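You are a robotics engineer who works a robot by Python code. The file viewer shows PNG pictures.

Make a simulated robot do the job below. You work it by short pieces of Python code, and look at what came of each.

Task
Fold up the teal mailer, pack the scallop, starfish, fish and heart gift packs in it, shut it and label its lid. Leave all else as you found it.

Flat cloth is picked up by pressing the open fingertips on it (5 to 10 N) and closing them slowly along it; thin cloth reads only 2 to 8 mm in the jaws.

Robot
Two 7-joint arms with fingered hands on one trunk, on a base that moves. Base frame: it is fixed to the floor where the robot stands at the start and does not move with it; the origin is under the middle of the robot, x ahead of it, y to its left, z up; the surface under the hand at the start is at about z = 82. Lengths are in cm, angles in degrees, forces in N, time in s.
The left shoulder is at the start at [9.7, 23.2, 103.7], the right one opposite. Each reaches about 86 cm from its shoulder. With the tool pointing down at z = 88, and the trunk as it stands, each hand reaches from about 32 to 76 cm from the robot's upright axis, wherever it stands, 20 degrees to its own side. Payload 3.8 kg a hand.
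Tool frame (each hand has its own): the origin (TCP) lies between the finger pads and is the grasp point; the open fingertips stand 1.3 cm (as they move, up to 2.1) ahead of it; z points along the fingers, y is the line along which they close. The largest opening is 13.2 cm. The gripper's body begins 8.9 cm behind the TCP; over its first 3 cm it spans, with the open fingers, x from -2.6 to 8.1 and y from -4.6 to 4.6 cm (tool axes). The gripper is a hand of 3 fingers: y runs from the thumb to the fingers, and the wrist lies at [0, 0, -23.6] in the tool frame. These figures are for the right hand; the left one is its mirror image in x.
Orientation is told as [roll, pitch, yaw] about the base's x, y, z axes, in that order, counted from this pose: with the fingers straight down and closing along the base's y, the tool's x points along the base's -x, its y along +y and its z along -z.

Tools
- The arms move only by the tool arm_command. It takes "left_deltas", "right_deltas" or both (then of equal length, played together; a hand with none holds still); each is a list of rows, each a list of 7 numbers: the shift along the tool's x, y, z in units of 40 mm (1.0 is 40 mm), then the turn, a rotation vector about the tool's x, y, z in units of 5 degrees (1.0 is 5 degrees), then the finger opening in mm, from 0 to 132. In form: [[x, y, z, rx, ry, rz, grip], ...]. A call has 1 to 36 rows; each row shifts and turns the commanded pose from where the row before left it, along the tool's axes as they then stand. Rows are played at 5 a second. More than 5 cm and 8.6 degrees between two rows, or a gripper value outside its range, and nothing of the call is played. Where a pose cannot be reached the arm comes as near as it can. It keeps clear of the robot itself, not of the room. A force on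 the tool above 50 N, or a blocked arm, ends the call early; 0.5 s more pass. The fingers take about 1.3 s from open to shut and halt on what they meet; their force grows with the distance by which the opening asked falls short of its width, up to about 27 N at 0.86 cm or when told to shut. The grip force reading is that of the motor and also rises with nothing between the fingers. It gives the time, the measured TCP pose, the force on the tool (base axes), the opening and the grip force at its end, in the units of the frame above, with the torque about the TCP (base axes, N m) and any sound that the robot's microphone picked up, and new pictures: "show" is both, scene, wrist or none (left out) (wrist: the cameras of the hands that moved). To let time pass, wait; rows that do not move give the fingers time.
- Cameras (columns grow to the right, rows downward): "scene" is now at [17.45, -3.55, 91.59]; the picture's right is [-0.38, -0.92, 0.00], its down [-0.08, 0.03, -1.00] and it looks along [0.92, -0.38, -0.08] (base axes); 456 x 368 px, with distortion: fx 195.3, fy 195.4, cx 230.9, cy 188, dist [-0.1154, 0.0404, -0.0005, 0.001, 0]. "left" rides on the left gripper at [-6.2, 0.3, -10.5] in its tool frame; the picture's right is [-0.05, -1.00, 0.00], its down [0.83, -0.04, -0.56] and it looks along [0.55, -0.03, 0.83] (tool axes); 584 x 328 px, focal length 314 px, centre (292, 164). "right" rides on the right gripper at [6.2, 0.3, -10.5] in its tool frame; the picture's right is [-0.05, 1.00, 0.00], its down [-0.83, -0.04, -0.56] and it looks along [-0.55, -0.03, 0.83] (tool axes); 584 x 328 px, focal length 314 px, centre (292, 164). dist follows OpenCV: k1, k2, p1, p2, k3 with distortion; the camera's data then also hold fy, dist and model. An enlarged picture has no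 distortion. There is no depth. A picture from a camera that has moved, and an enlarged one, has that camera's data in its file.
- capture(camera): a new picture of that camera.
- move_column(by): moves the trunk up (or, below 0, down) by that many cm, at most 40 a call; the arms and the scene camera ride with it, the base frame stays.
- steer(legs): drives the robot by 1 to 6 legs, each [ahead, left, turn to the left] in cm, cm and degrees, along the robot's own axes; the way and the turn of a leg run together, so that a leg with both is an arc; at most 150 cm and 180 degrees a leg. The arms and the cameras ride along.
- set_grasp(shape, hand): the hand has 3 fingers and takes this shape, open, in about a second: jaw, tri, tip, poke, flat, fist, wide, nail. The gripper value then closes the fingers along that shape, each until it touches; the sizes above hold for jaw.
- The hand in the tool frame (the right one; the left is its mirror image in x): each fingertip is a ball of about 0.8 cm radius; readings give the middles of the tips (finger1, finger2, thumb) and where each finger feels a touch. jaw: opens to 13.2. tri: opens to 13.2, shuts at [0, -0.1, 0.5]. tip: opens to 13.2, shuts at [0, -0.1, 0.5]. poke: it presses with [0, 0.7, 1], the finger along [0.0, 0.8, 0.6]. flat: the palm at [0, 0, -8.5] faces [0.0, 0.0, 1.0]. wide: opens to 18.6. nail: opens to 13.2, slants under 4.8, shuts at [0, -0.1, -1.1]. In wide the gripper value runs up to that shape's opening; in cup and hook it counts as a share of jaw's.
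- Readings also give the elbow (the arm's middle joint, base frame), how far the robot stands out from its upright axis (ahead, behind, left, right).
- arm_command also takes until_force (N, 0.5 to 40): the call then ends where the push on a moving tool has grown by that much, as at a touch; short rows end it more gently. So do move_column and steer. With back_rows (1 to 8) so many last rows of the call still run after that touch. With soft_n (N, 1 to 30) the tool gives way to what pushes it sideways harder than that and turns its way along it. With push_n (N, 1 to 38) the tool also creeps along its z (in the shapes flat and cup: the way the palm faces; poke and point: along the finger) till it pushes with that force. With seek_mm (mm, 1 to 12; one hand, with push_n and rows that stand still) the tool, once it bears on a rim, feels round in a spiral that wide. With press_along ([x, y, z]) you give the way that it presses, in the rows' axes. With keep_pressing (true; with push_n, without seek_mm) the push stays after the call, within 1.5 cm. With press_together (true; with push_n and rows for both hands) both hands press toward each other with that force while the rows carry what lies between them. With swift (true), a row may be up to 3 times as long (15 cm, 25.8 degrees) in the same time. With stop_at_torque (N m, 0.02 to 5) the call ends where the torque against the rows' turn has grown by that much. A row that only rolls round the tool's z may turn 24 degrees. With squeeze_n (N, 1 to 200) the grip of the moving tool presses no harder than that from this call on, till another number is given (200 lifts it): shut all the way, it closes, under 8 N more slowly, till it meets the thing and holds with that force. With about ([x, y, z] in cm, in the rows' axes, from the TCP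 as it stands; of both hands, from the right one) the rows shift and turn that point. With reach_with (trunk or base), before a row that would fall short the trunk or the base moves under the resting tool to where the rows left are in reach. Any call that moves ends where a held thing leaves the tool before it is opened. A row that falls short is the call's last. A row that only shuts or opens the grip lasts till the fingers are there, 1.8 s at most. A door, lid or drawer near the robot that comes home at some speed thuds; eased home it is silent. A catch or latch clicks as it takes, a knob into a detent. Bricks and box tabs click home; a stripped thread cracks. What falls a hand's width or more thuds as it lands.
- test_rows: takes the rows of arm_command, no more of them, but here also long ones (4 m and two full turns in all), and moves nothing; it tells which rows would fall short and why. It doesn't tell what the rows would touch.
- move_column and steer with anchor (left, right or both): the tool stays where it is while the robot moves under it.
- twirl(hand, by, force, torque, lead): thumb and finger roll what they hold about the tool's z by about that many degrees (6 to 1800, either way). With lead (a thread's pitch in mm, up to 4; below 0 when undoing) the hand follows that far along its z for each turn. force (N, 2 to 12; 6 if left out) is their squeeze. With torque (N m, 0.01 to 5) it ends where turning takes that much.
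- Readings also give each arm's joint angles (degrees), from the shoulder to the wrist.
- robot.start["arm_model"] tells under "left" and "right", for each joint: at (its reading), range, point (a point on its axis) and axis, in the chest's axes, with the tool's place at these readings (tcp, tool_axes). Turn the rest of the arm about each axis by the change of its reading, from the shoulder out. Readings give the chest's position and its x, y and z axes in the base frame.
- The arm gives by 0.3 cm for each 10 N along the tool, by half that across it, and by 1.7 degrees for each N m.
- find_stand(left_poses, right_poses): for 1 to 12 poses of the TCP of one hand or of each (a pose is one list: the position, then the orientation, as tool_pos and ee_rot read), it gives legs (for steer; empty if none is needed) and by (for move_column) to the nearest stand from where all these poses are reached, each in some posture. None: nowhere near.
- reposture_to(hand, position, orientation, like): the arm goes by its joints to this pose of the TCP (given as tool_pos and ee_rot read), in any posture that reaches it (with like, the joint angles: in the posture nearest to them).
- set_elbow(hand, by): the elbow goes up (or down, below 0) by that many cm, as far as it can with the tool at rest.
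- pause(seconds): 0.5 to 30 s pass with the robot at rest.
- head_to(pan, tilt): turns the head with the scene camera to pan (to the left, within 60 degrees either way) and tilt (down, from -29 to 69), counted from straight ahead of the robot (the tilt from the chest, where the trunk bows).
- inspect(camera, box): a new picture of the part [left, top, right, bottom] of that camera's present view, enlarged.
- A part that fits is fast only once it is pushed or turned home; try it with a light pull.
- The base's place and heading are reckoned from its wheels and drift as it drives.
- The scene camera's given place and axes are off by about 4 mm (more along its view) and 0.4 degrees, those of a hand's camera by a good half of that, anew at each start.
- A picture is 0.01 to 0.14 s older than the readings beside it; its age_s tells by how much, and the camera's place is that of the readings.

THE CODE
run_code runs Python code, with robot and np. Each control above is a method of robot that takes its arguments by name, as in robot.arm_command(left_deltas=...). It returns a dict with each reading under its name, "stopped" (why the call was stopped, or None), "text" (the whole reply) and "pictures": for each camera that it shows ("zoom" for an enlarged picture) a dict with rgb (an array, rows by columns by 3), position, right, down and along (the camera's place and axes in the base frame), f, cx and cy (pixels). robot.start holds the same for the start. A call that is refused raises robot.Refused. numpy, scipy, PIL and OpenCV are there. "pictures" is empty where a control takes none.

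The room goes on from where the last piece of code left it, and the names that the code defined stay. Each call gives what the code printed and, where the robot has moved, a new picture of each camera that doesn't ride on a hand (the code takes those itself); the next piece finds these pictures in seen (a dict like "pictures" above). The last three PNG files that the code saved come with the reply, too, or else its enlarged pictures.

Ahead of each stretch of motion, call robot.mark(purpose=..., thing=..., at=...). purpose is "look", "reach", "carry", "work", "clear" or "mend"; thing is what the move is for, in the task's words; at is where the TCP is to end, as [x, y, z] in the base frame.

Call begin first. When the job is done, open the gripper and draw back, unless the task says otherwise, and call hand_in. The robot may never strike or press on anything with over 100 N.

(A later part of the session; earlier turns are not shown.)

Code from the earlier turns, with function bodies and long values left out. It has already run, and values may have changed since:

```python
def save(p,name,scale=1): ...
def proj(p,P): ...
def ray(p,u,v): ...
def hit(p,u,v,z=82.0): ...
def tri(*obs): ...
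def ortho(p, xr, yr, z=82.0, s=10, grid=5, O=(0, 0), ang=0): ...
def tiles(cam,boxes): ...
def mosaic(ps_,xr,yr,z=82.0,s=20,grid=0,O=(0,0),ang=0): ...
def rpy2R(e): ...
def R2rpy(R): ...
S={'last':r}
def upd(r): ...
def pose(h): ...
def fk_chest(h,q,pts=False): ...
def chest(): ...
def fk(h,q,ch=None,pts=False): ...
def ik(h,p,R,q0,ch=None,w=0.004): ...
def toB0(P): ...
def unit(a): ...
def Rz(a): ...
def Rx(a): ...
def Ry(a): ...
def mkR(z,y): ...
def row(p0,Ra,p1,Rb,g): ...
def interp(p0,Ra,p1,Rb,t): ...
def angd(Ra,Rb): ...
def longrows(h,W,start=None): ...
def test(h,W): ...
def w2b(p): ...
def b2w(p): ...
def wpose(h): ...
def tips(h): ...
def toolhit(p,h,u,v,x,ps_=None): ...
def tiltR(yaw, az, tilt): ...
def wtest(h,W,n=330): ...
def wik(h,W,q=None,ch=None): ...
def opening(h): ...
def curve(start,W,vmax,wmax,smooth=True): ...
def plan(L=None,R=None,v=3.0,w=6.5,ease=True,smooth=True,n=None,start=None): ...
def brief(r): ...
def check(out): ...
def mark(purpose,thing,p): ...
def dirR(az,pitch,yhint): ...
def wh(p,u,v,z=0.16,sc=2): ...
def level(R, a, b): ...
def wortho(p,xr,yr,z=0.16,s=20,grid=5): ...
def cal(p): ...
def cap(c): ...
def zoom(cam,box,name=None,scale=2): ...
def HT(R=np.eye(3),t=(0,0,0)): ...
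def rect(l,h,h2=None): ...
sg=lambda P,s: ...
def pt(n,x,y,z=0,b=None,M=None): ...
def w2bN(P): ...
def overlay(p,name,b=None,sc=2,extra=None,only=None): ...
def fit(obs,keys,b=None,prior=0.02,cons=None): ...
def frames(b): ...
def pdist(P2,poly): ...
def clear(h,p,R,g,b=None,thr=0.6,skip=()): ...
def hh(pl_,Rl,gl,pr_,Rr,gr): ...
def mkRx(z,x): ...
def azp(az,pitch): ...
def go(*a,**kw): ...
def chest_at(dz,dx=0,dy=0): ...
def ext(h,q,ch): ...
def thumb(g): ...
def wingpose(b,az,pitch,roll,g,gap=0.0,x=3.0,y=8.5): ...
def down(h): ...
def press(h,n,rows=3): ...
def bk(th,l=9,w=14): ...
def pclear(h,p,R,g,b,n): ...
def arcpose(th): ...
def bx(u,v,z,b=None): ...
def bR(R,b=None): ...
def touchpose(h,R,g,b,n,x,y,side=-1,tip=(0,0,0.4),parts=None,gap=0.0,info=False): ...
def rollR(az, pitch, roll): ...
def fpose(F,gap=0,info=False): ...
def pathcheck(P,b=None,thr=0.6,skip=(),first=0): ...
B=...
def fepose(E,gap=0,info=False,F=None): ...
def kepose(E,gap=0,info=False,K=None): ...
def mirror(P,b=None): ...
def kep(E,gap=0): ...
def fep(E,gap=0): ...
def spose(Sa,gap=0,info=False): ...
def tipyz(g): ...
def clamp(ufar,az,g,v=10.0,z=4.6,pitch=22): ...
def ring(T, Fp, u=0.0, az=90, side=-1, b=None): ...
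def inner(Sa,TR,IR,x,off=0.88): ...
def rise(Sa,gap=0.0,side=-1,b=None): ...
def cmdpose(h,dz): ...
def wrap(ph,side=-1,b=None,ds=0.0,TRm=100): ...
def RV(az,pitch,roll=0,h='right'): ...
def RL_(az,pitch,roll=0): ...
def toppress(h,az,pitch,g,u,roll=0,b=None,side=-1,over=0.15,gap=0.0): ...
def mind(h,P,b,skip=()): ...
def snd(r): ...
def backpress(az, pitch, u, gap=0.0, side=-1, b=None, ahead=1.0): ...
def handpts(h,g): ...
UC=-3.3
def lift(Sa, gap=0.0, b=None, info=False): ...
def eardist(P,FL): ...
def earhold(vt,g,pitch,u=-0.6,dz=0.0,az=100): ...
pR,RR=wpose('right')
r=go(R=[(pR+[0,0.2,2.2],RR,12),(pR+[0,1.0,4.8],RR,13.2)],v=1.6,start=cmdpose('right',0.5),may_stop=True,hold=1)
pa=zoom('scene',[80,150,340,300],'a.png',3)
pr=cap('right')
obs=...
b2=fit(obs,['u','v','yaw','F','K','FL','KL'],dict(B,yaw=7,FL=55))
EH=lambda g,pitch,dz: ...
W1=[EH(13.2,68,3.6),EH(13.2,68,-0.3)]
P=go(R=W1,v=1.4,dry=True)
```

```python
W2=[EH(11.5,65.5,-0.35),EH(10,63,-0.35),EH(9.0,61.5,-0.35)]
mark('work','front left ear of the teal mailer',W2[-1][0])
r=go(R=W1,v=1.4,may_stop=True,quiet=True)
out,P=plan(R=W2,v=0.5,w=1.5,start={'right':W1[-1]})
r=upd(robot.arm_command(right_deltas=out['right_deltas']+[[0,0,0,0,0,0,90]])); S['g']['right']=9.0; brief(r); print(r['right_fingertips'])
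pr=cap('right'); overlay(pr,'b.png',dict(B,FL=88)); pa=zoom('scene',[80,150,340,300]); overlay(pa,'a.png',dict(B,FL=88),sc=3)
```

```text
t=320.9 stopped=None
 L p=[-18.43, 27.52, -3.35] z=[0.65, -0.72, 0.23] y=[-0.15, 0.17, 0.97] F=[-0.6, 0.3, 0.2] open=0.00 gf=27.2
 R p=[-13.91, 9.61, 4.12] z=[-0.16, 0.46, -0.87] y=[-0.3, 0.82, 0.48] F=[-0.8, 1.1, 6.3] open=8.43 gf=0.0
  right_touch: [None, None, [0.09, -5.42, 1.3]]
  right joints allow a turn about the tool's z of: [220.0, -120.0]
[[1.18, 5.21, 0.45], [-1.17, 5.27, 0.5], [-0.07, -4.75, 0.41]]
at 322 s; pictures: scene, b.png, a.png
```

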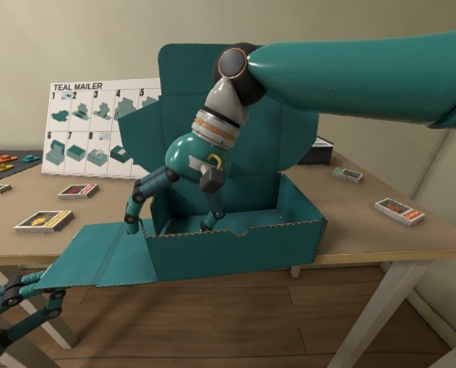

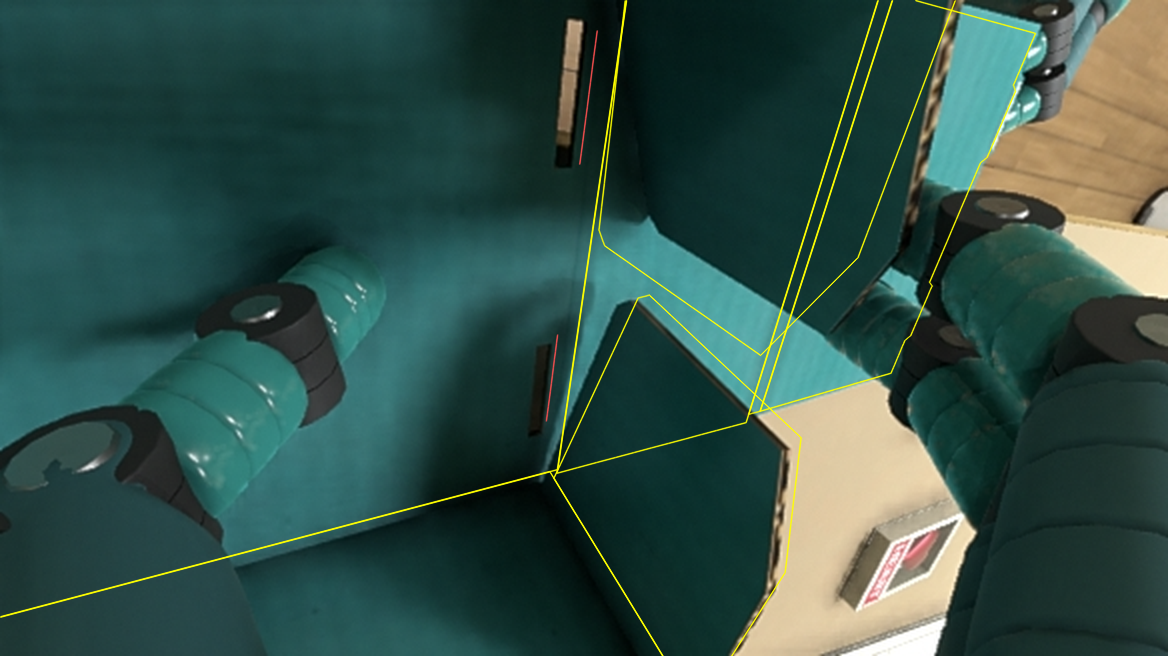

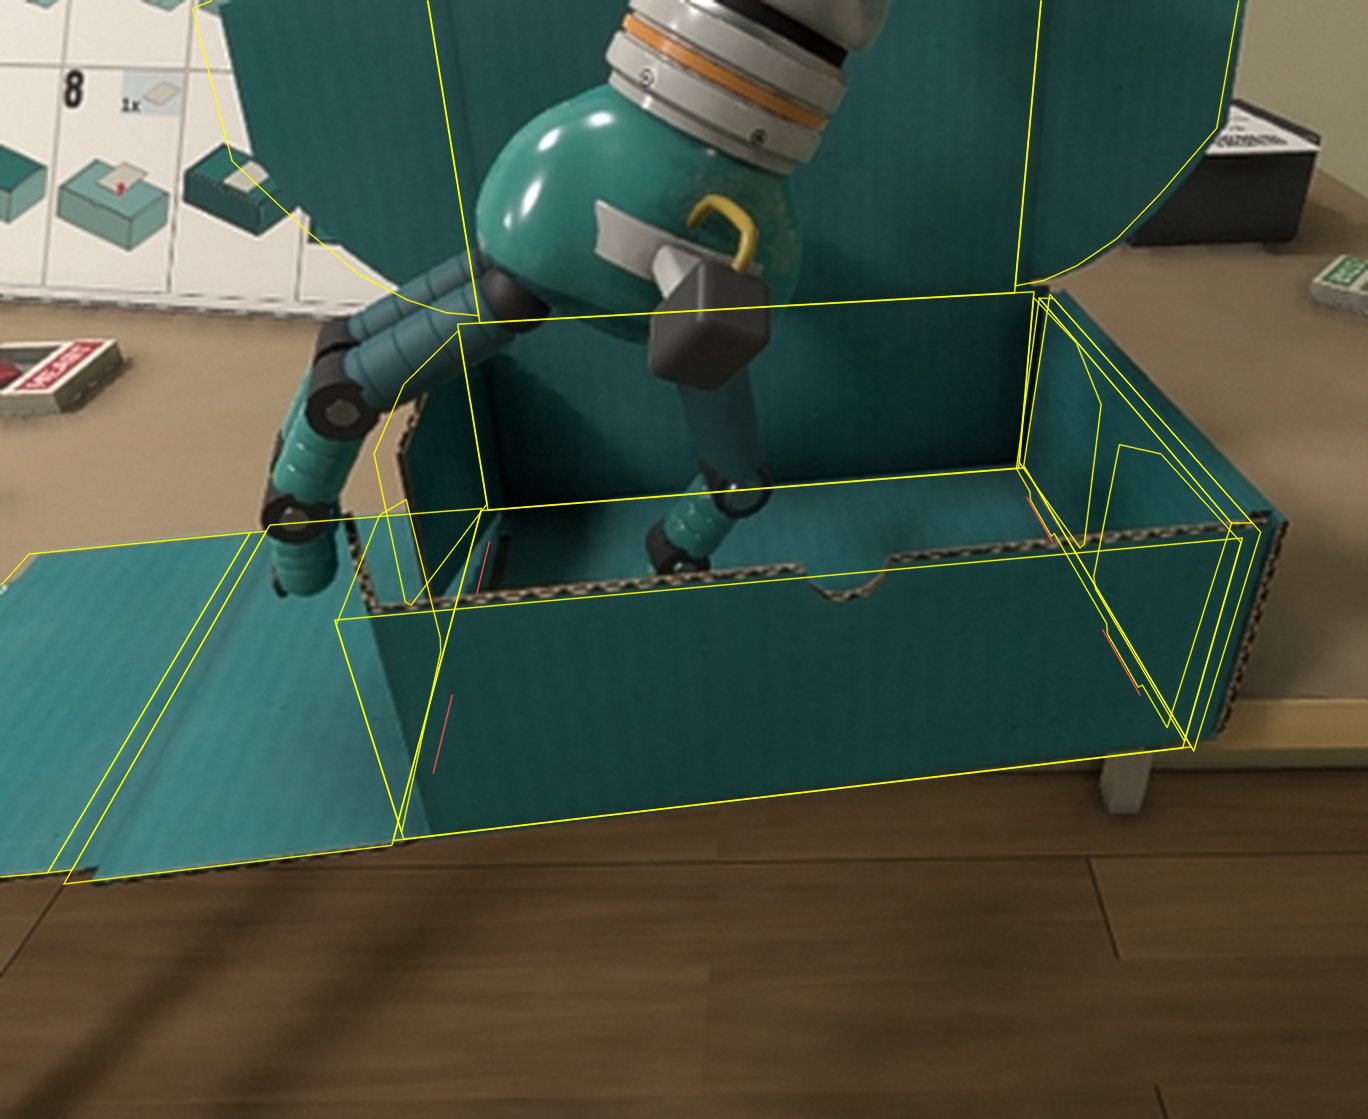

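```python
obs=[(pa,3,[('F',8.1,11.5,1272,518),('F',0,11.5,1218,735),('F',8.1,-11.5,371,612),('F',0,-11.5,428,833),('KL',7,-6.4,401,452),('SL',8.3,7.65,93,883),('IL',8,-7,38,558)]),
(pr,2,[('FL',7,6.4,832,330),('FL',7,0.65,650,215),('KL',7,-0.65,638,298),('KL',7,-6.4,787,447),('K',0,11.37,538,480),('base',-2.4,11.05,563,166),('base',2.4,11.05,544,345),('base',5.4,11.05,535,435)])]
b2=fit(obs,['u','v','yaw','F','K','FL','KL'],dict(B,FL=75)); B.update(b2)
print([np.round(Rz(-B['yaw'])@(t-[B['u'],B['v'],0]),2) for t in tips('right')])
pR,RR=wpose('right')
for g in (9,8,7.5,7,6.5):
    P=(pR-[0,0,(9-g)*0.23],RR,g); print(g,[eardist(P,a) for a in (75,82,86,90,94)],clear('right',*P,dict(B,SL=45,FL=86),1.2,skip=('FL',)))
```

```text
{'u': -11.46, 'v': 0.27, 'yaw': 8.79, 'F': 90.12, 'K': 84.15, 'FL': 68.52, 'KL': 76.69} res [0.22 0.4  0.09 0.07 0.24 0.06 0.07 0.23 0.28 0.18 0.12 0.18 0.2  0.25
 0.33]
[array([-3.06, 14.07,  6.25]), array([-0.77, 14.59,  6.24]), array([-0.15,  5.74,  1.46])]
9 [('FL:f1d-', '-0.2'), ('FL:f1d-', '0.3'), ('FL:f1m-', '0.5'), ('FL:f1m-', '0.8'), ('FL:f1m-', '1.0')] base:thT+ 0.1 table:thT 0.2
8 [('FL:f1d-', '-0.7'), ('FL:f1m-', '-0.2'), ('FL:f1m-', '0.1'), ('FL:f1m-', '0.3'), ('FL:f1m-', '0.6')] base:thT+ 0.1 KL:f2d- 1.0 table:thT 0.2
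7.5 [('FL:f1d-', '-0.9'), ('FL:f1m-', '-0.4'), ('FL:f1m-', '-0.2'), ('FL:f1m-', '0.1'), ('FL:f1m-', '0.4')] base:thT+ 0.1 KL:f2d+ 0.9 table:thT 0.3
7 [('FL:f1d-', '-1.0'), ('FL:f1m-', '-0.6'), ('FL:f1m-', '-0.4'), ('FL:f1m-', '-0.1'), ('FL:f1m-', '0.2')] base:thT+ 0.1 KL:f2d+ 0.8 table:thT 0.3
6.5 [('FL:f1d+', '-1.0'), ('FL:f1m-', '-0.9'), ('FL:f1m-', '-0.6'), ('FL:f1m-', '-0.3'), ('FL:f1m-', '0.0')] base:thT+ 0.1 KL:f2d+ 0.7 table:thT 0.3
at 322 s; pictures: none, as the robot has not moved
```

```python
r=go(R=[(pR-[0,0,0.68],RR,6.2)],n=5,may_stop=True,hold=1); print(r['right_fingertips'])
pr=cap('right'); overlay(pr,'b.png',dict(B,FL=88)); pa=zoom('scene',[80,150,340,300]); overlay(pa,'a.png',dict(B,FL=88),sc=3)
```

```text
t=325.6 stopped=stopped in row 3 (right hand): the held thing left the tool; the commanded pose is now the measured one
 L p=[-18.32, 27.49, -3.28] z=[0.65, -0.72, 0.23] y=[-0.15, 0.17, 0.97] F=[-0.1, 0.5, -0.2] open=0.00 gf=26.8
 R p=[-13.9, 9.55, 3.79] z=[-0.16, 0.46, -0.87] y=[-0.3, 0.82, 0.48] F=[0.2, -0.3, 0.9] open=7.04 gf=0.1
  right_touch: [None, None, [0.08, -4.8, 1.25]]
  right joints allow a turn about the tool's z of: [220.0, -120.0]
  stopped in row 3 (right hand): the held thing left the tool; the commanded pose is now the measured one
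[[1.18, 4.51, 0.6], [-1.16, 4.29, 0.46], [0.02, -4.3, 0.41]]
at 327 s; pictures: scene, b.png, a.png
```

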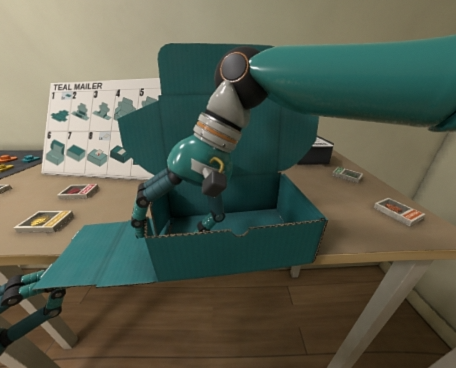

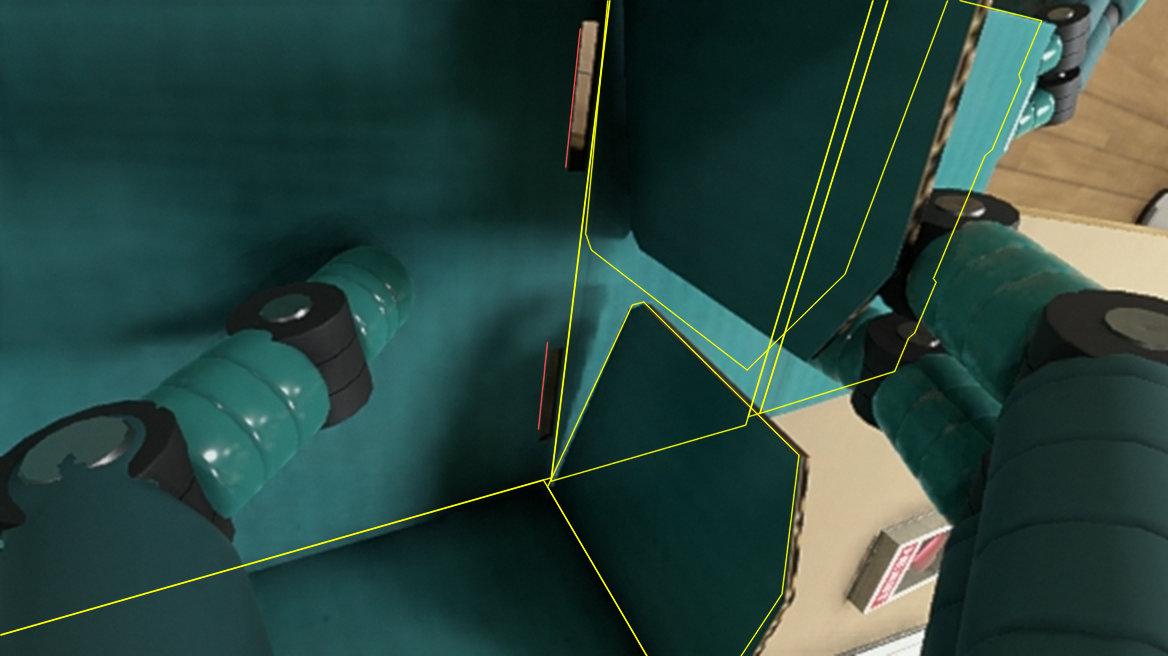

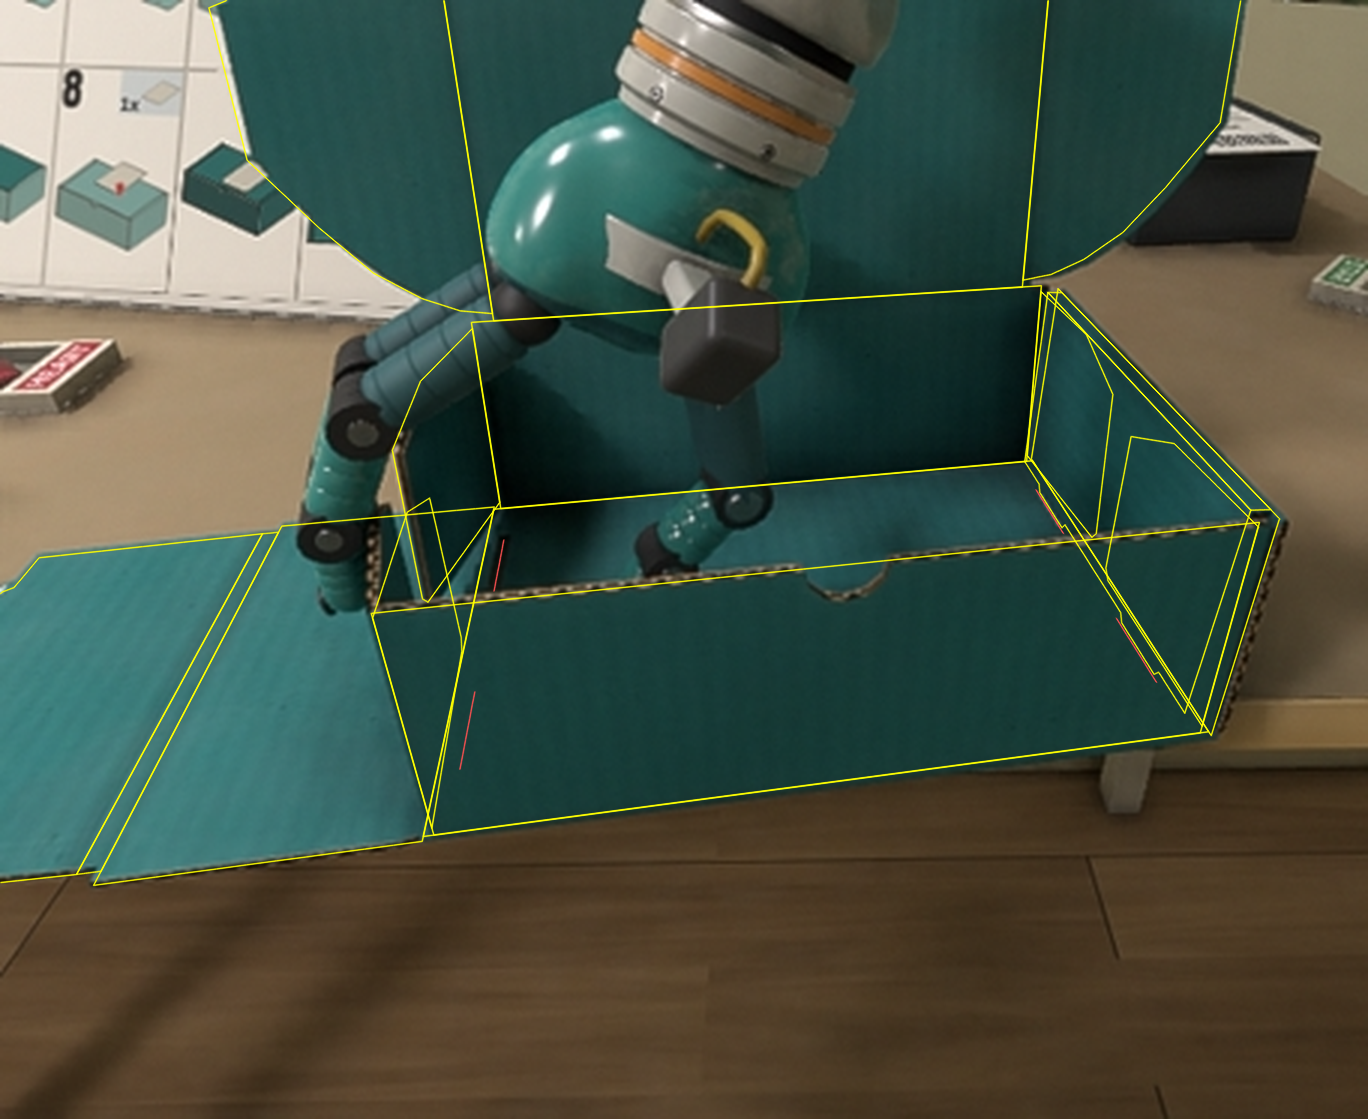

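```python
pR,RR=wpose('right'); S['g']['right']=7.0
r=go(R=[(pR-[0,0,0.85],RR,5.2)],n=4,may_stop=True,hold=1); print(r['right_fingertips'])
pr=cap('right'); overlay(pr,'b.png',dict(B,FL=88)); pa=zoom('scene',[80,150,340,300]); overlay(pa,'a.png',dict(B,FL=88),sc=3)
```

```text
t=330.8 stopped=None
 L p=[-18.56, 27.44, -3.32] z=[0.65, -0.72, 0.23] y=[-0.15, 0.17, 0.97] F=[-1.2, -0.0, -0.1] open=0.00 gf=27.1
 R p=[-13.81, 9.34, 3.65] z=[-0.16, 0.44, -0.88] y=[-0.3, 0.83, 0.47] F=[-0.5, -3.2, 17.5] open=6.99 gf=0.1
  right_touch: [[1.34, 4.7, -2.22], None, [0.11, -4.73, 1.32]]
  right joints allow a turn about the tool's z of: [220.0, -120.0]
[[1.27, 4.4, 0.46], [-1.18, 4.39, 0.58], [0.02, -4.3, 0.41]]
at 332 s; pictures: scene, b.png, a.png
```

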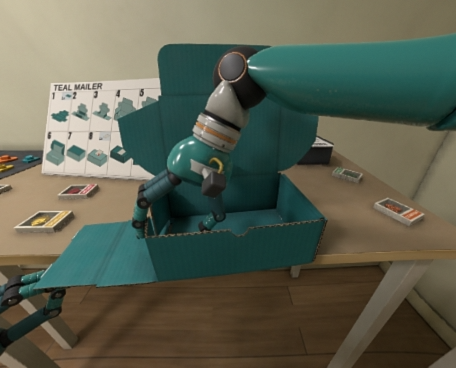

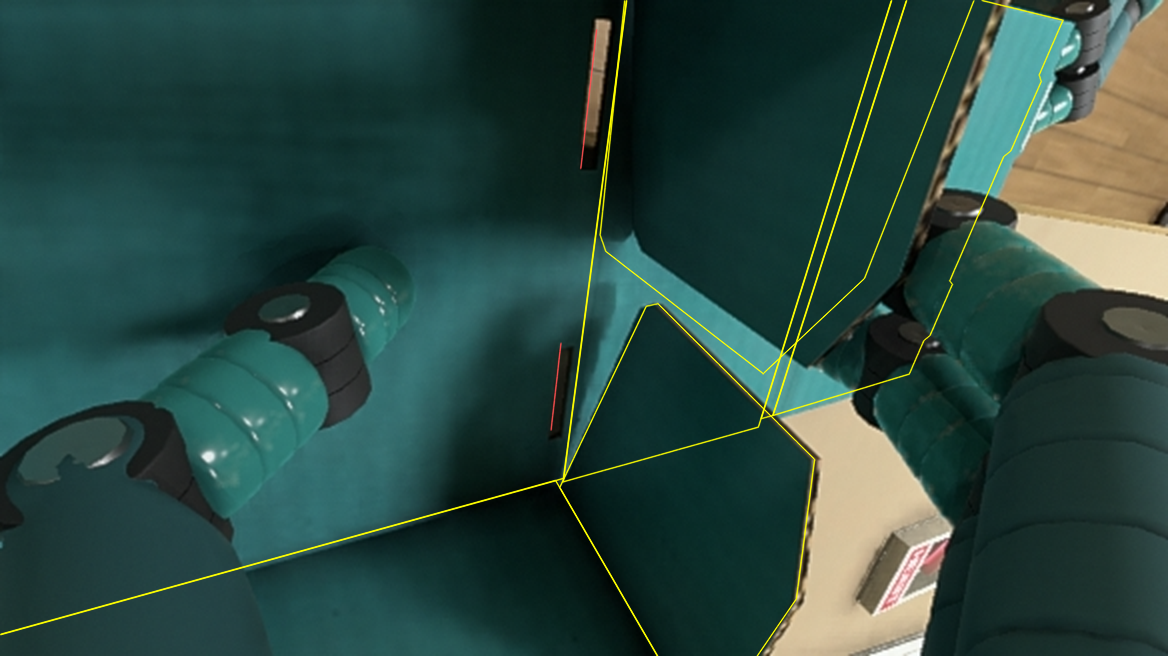

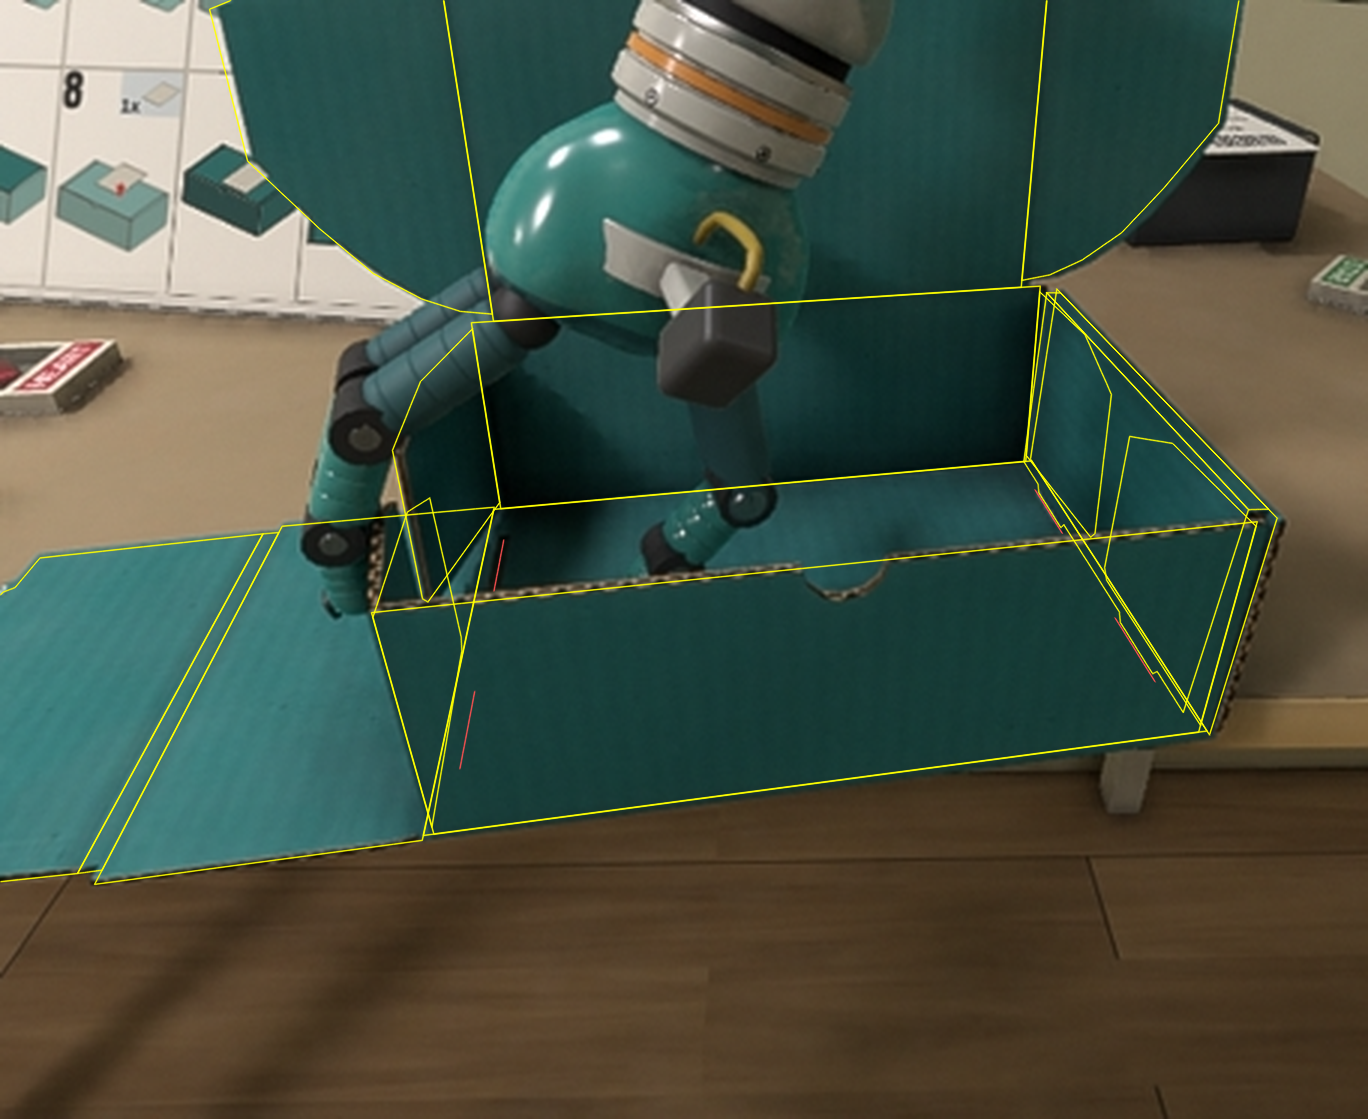

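```python
B.update(FL=80,v=0.35)
def lift(Sa,gap=0.0,b=None,info=False):
    b=dict(b or B,SL=Sa); k=[0,15,39,60,90]; I=lambda y:np.interp(Sa,k,y)
    R=bR(RV(-I([59,65,80,86,90]),I([-13,-10,0,2,2])),b); g=I([0.8,1.0,2.2,5.6,8.3]); y,zz=tipyz(g)
    o=touchpose('left',R,g,b,'IL',I([6.0,6.0,6.4,6.5,6.5]),-I([-3.2,-3.3,UC,UC,UC]),tip=(0,y,zz),gap=gap,info=True,parts=('f1','f2'))
    return (o[0],o[1],b) if info else o[0]
pR,RR=wpose('right')
for Sa in (0,8,15,27,39,50):
    P,i,b=lift(Sa,info=True); print(Sa,np.round(P[0],1),round(P[2],1),i,clear('left',*P,b,1.2,skip=('FL','KL')),'|',clear('right',pR,RR,7,b,1.5,skip=('FL','base','table')))
Wl=[lift(s) for s in (0,6,15,27,39,50)]
mark('work','left side wall of the teal mailer',Wl[-1][0])
r=go(L=Wl,v=1.3,may_stop=True,hold=2); print(r['left_fingertips'],snd(r))
B.update(SL=50); pr=cap('right'); overlay(pr,'b.png'); pa=zoom('scene',[60,130,340,300]); overlay(pa,'a.png',sc=3)
```

```text
0 [-18.7  26.   -3.1] 0.8 ('f1m', [8.5, 6.1]) IL:f1m- -0.0 | KL:f2d+ 0.7
8 [-18.8  26.1  -0.8] 0.9 ('f1m', [8.1, 5.6]) IL:f1m- 0.0 | KL:f2d+ 0.7
15 [-18.8  25.9   1.2] 1.0 ('f1m', [8.2, 5.6]) IL:f1m- 0.0 | KL:f2d+ 0.7
27 [-18.7  25.2   4.4] 1.6 ('f1d', [7.9, 5.0]) IL:f1d- 0.0 | KL:f2d+ 0.7
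39 [-18.5  24.    7. ] 2.2 ('f1T', [6.2, 4.5]) IL:f1T- 0.0 | KL:f2d+ 0.7
50 [-18.2  22.2   8.4] 4.0 ('f1T', [6.4, 4.5]) IL:f1T- 0.0 | KL:f2d+ 0.7 SL:f2T+ 1.0
t=336.7 stopped=None
 L p=[-18.19, 22.09, 8.47] z=[0.27, -0.96, -0.02] y=[0.0, -0.02, 1.0] F=[-1.3, 0.0, -0.3] open=3.89 gf=0.0
 R p=[-13.85, 9.49, 3.77] z=[-0.15, 0.44, -0.88] y=[-0.3, 0.83, 0.47] F=[-0.9, -2.7, 18.2] open=7.20 gf=0.0
  left_mean force: [0.38, 1.06, -0.11]
  left_touch: [[-1.62, 2.73, 1.5], None, None]
  right_mean force: [-1.71, -1.63, 17.37]
  right_touch: [None, None, [0.2, -4.94, 1.3]]
  left joints allow a turn about the tool's z of: [270.0, -140.0]
[[-1.18, 2.75, 0.6], [1.21, 2.76, 0.51], [0.04, -2.89, 0.41]] []
at 338 s; pictures: scene, b.png, a.png
```

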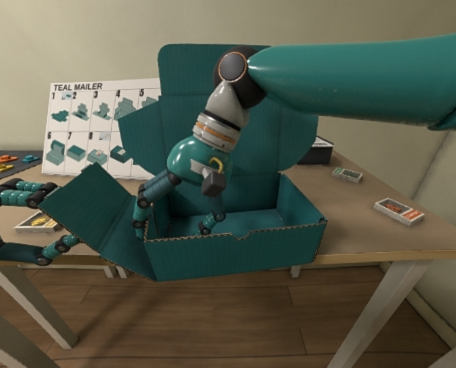

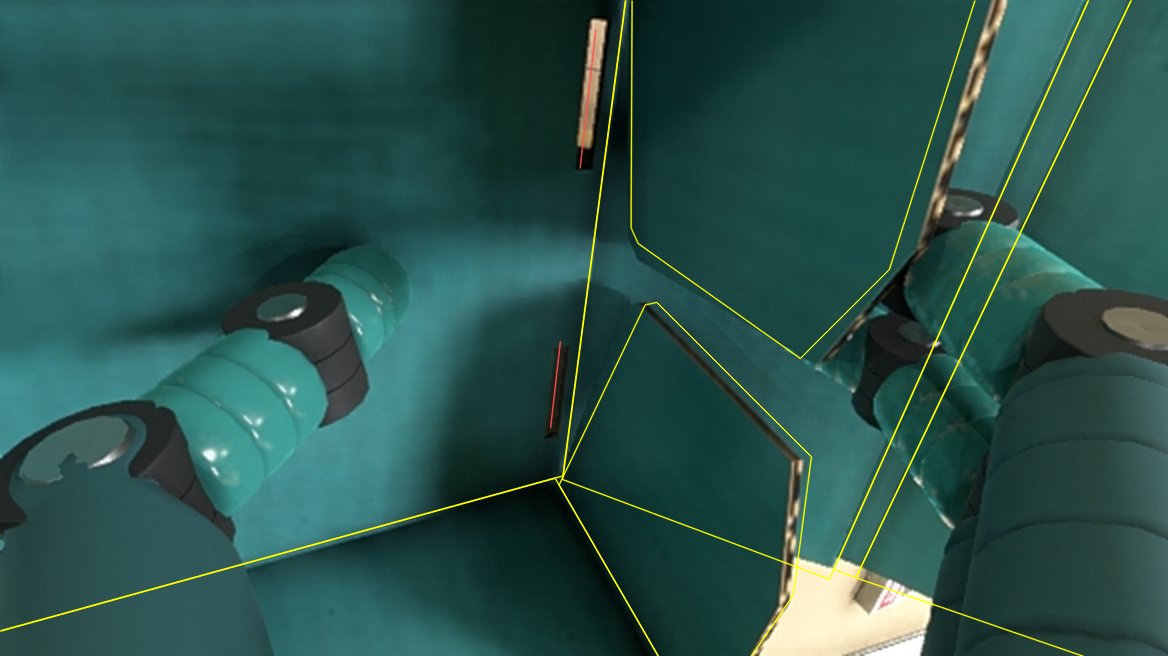

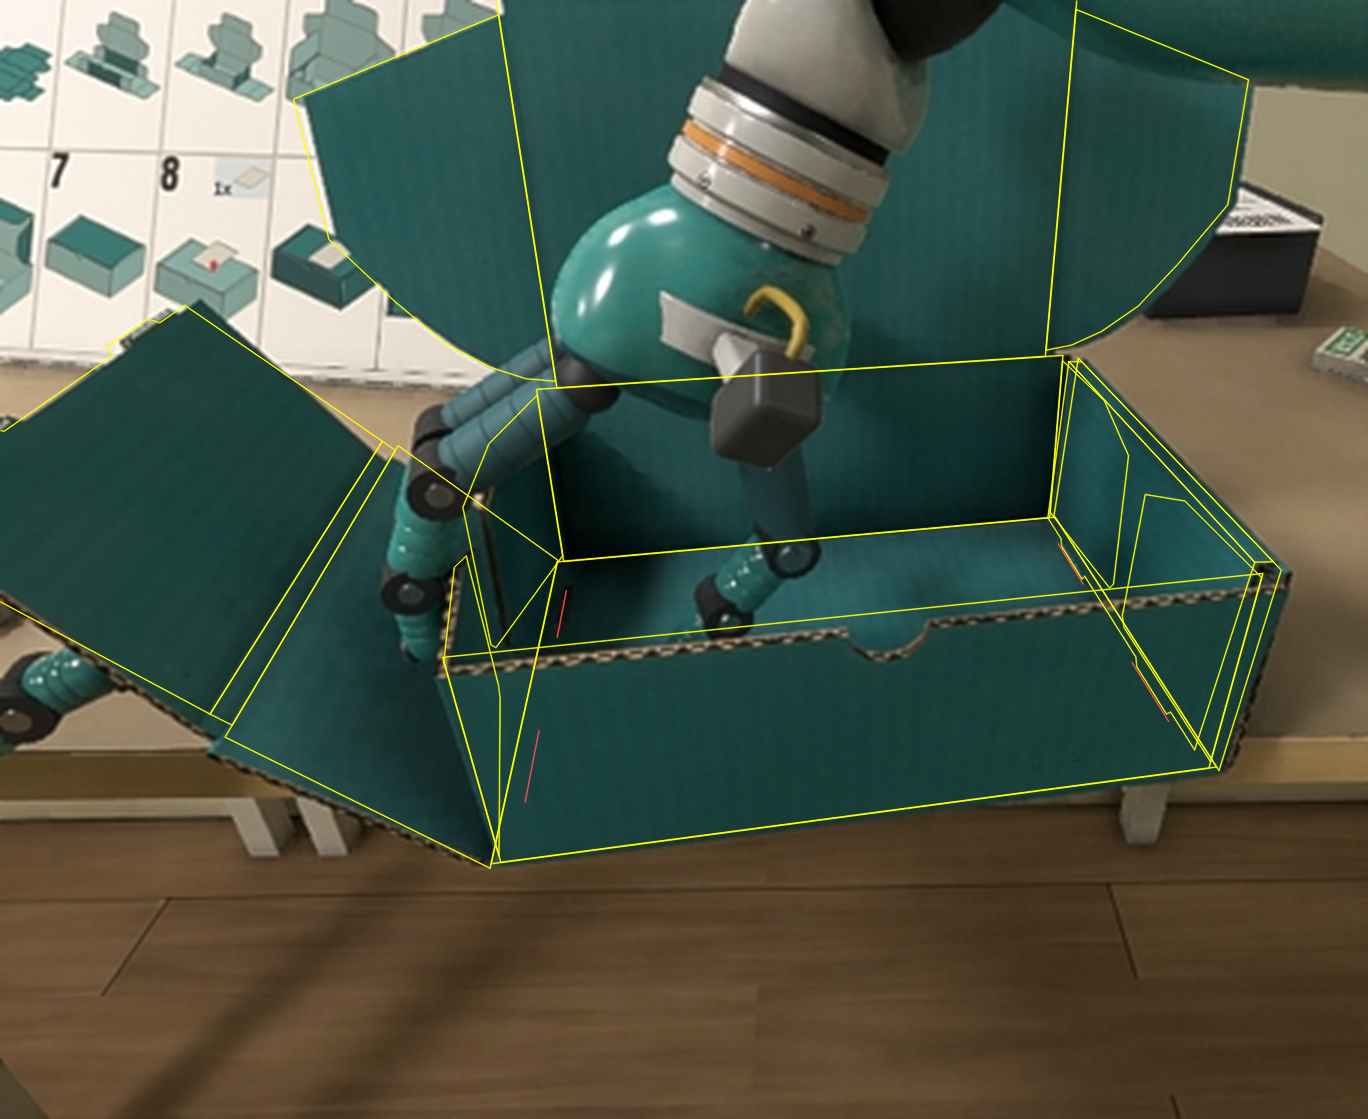

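```python
B.update(F=86,SL=46,TL=4,IL=4,KL=80)
pR,RR=wpose('right'); Rh=bR(RV(90,68)); ph=bx(0.8,-3.0,2.1)
W1=[(pR+[0,0.1,2.0],RR,7.4),(pR+[0.2,-0.6,5.2],RR,7.4),(bx(-0.3,3.5,8.5),bR(RV(96,64)),3.5),(bx(0.6,-2.0,5.5),Rh,0),(ph,Rh,0)]
st=cmdpose('right',0.7); st['right']=(st['right'][0],st['right'][1],7.2)
P=go(R=W1,v=2.2,dry=True,start=st); pathcheck(P,thr=0.6,first=2)
mark('work','floor of the teal mailer, held down',ph)
r=go(R=W1,v=2.2,start=st,may_stop=True,quiet=True); print(r['stopped'])
r=press('right',14,4)
pa=zoom('scene',[60,130,340,300]); overlay(pa,'a.png',sc=3)
```

```text
rows 12 test: every row is in reach
right 
right 11 [-10.2  -2.5   2.1] base:thT+ 0.5
None
t=344.5 stopped=None
 L p=[-18.06, 22.24, 8.58] z=[0.27, -0.96, -0.02] y=[0.0, -0.02, 1.0] F=[0.7, 0.7, 0.2] open=3.96 gf=0.1
 R p=[-10.22, -2.26, 1.41] z=[-0.06, 0.39, -0.92] y=[-0.14, 0.91, 0.39] F=[-0.3, 0.6, 8.8] open=0.00 gf=27.0
  left_mean force: [-0.13, -0.13, 0.02]
  right_mean force: [-1.09, -1.85, 8.66]
  right_still pressing with: 14
  right joints allow a turn about the tool's z of: [220.0, -120.0]
at 344 s; pictures: scene, a.png
```

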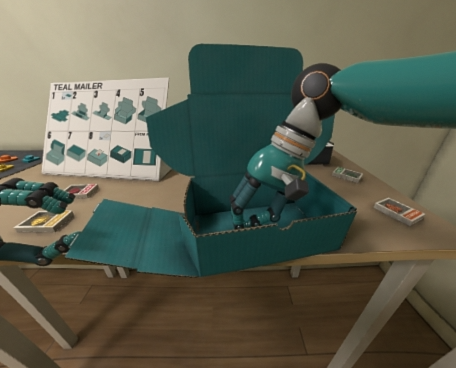

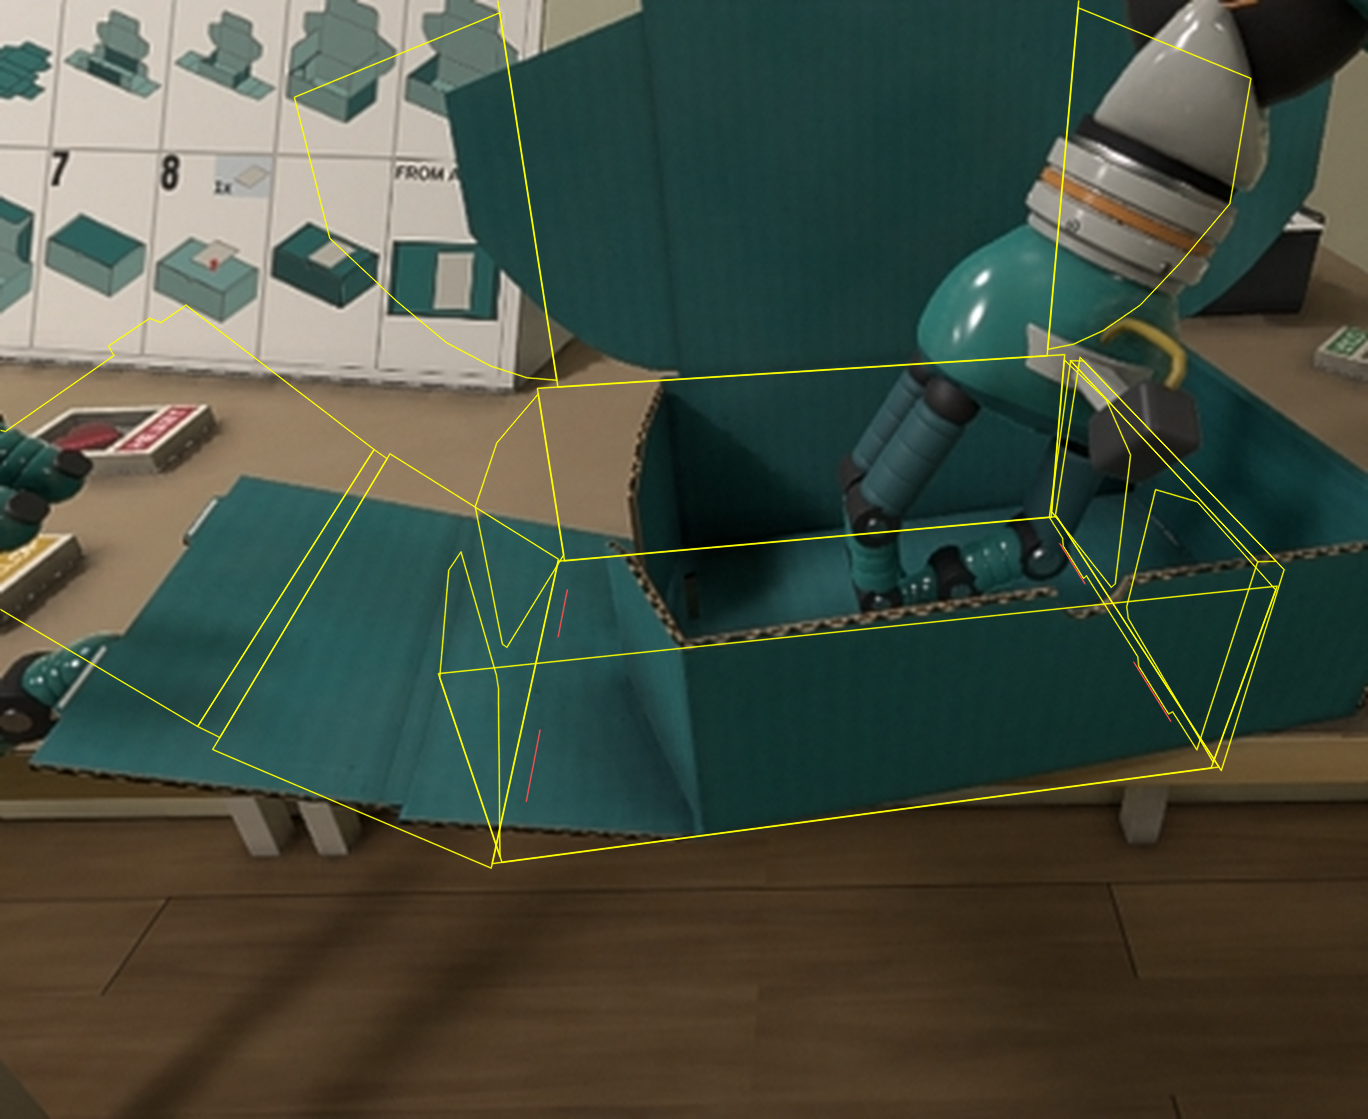

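```python
pa=zoom('scene',[50,130,380,300],'a.png',3); pl=cap('left'); save(pl,'b.png',2); pr=cap('right'); save(pr,'c.png',2)
```

```text
at 344 s; pictures: a.png, b.png, c.png
```

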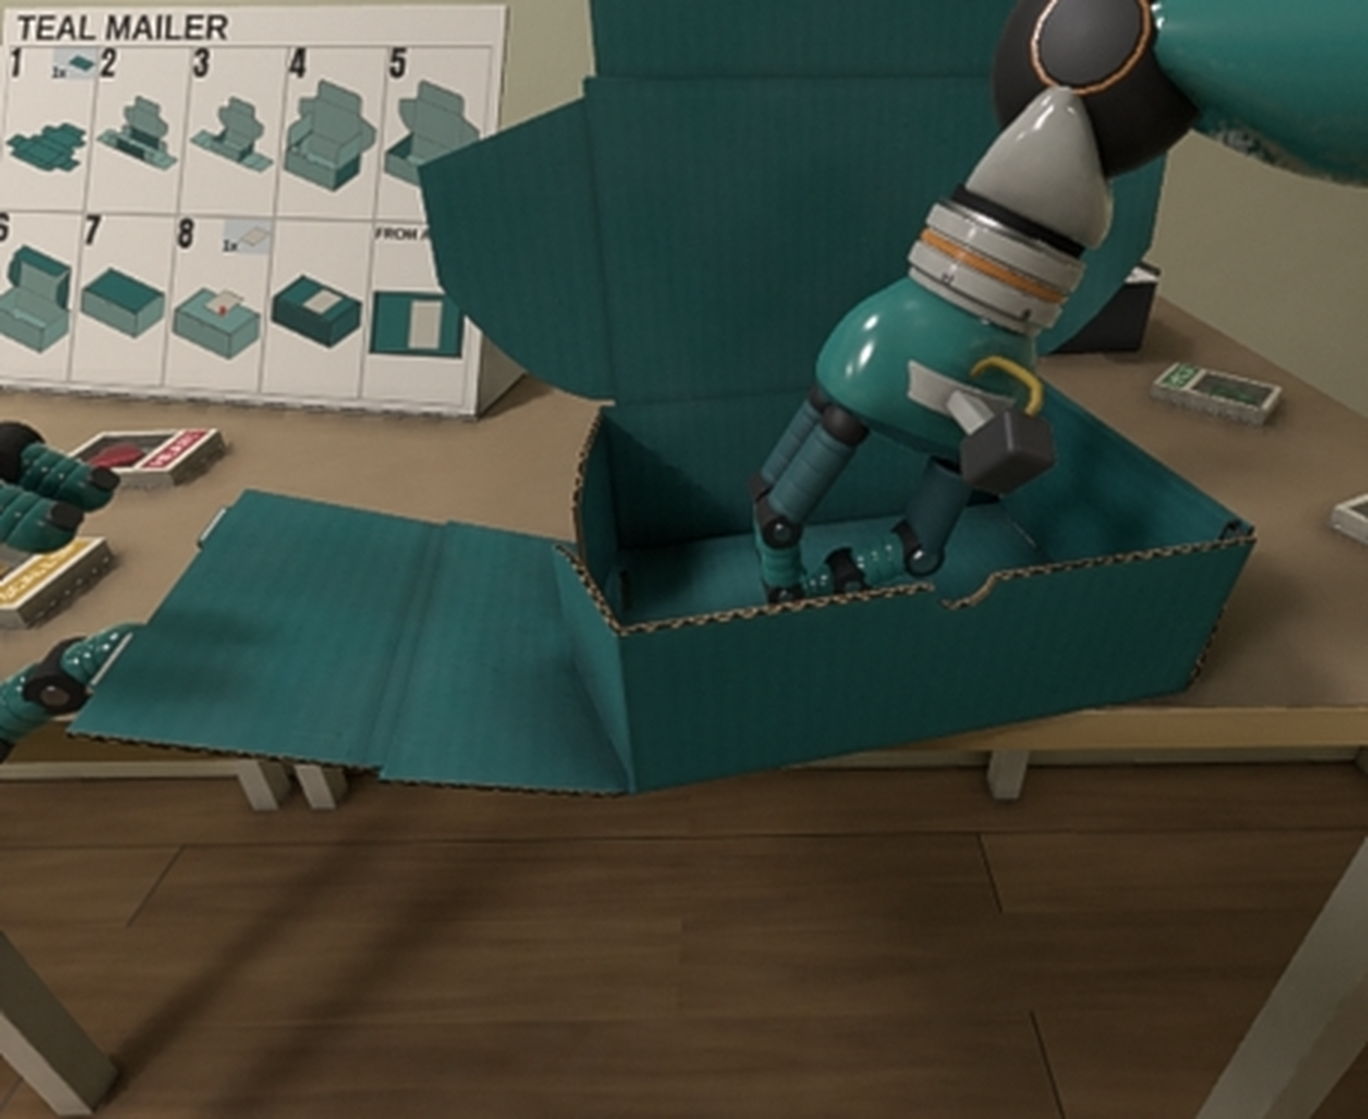

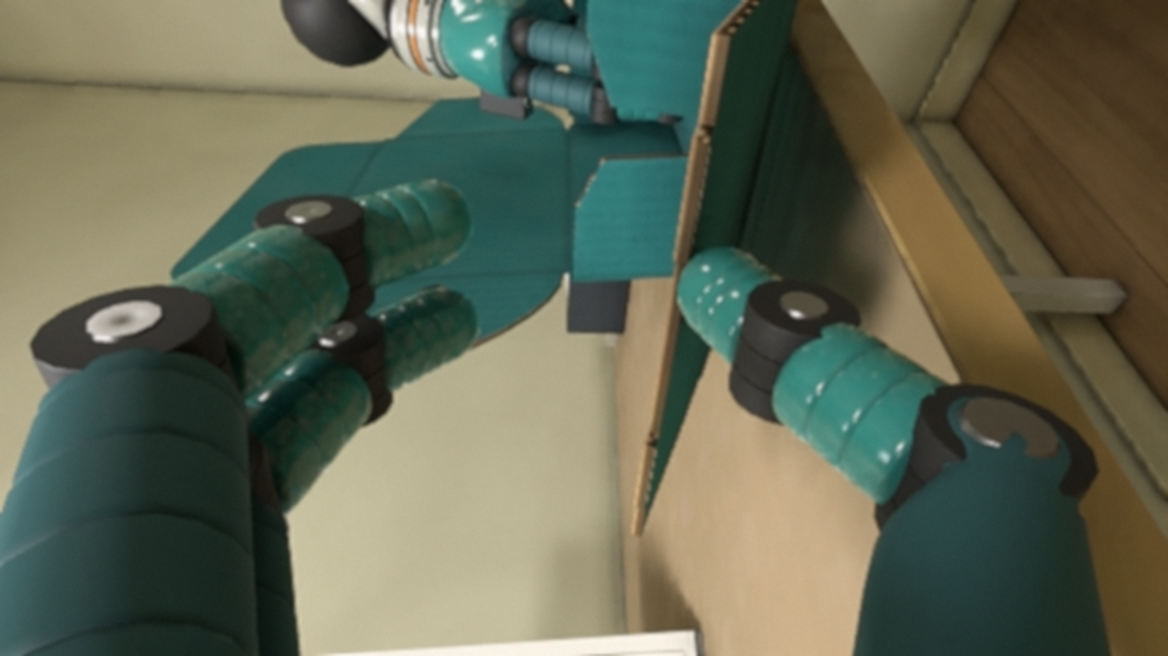

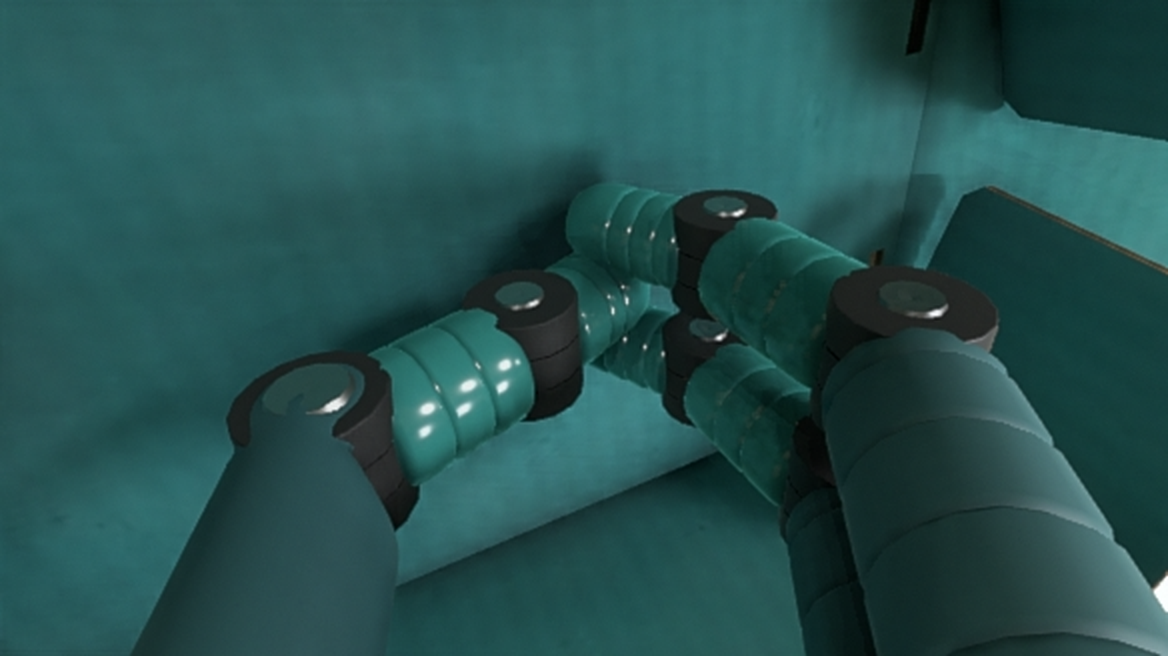

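```python
obs=[(pa,3,[('F',8.1,11.5,1254,538),('F',0,11.5,1185,690),('F',8.1,-11.5,620,632),('F',0,-11.5,635,792),('K',0,11.37,619,549),('FL',7,6.4,557,546),('SL',8.3,7.65,380,779),('IL',8,7,70,734),('IL',8,-7,246,489),('LID',14.65,10.55,584,79),('WL',7.25,-11.4,419,166),('SL',8.3,-7.65,447,520)]),
(pr,2,[('FL',7,0.65,1019,115),('KL',7,-0.65,990,187),('base',-2.4,11.05,914,54)]),(pl,2,[('KL',7,-6.4,604,160),('IL',8,-7,637,535)])]
b2=fit(obs,['u','v','yaw','F','K','FL','KL','SL','TL','LID'],dict(B,FL=70,v=-5,u=-9,SL=20,IL=0)); B.update(b2)
overlay(pa,'a.png',sc=3); overlay(pr,'c.png')
inb=lambda p:np.round(Rz(-B['yaw'])@(p-[B['u'],B['v'],0]),2)
print(inb(wpose('right')[0]),inb(wpose('left')[0]),[inb(t) for t in tips('left')])
```

```text
{'u': -9.9, 'v': -4.96, 'yaw': 12.33, 'F': 85.3, 'K': 83.94, 'FL': 71.84, 'KL': 74.51, 'SL': 21.52, 'TL': 0.72, 'LID': -0.71} res [0.15 0.17 0.2  0.07 0.22 0.1  0.05 0.06 0.05 0.07 0.05 0.07 0.22 0.15
 0.38 0.1  0.22]
[0.27 2.7  1.41] [-2.16 28.31  8.58] [array([-3.3 , 27.7 , 11.41]), array([-0.92, 27.82, 11.33]), array([-2.09, 27.95,  5.68])]
at 344 s; pictures: a.png, c.png
```

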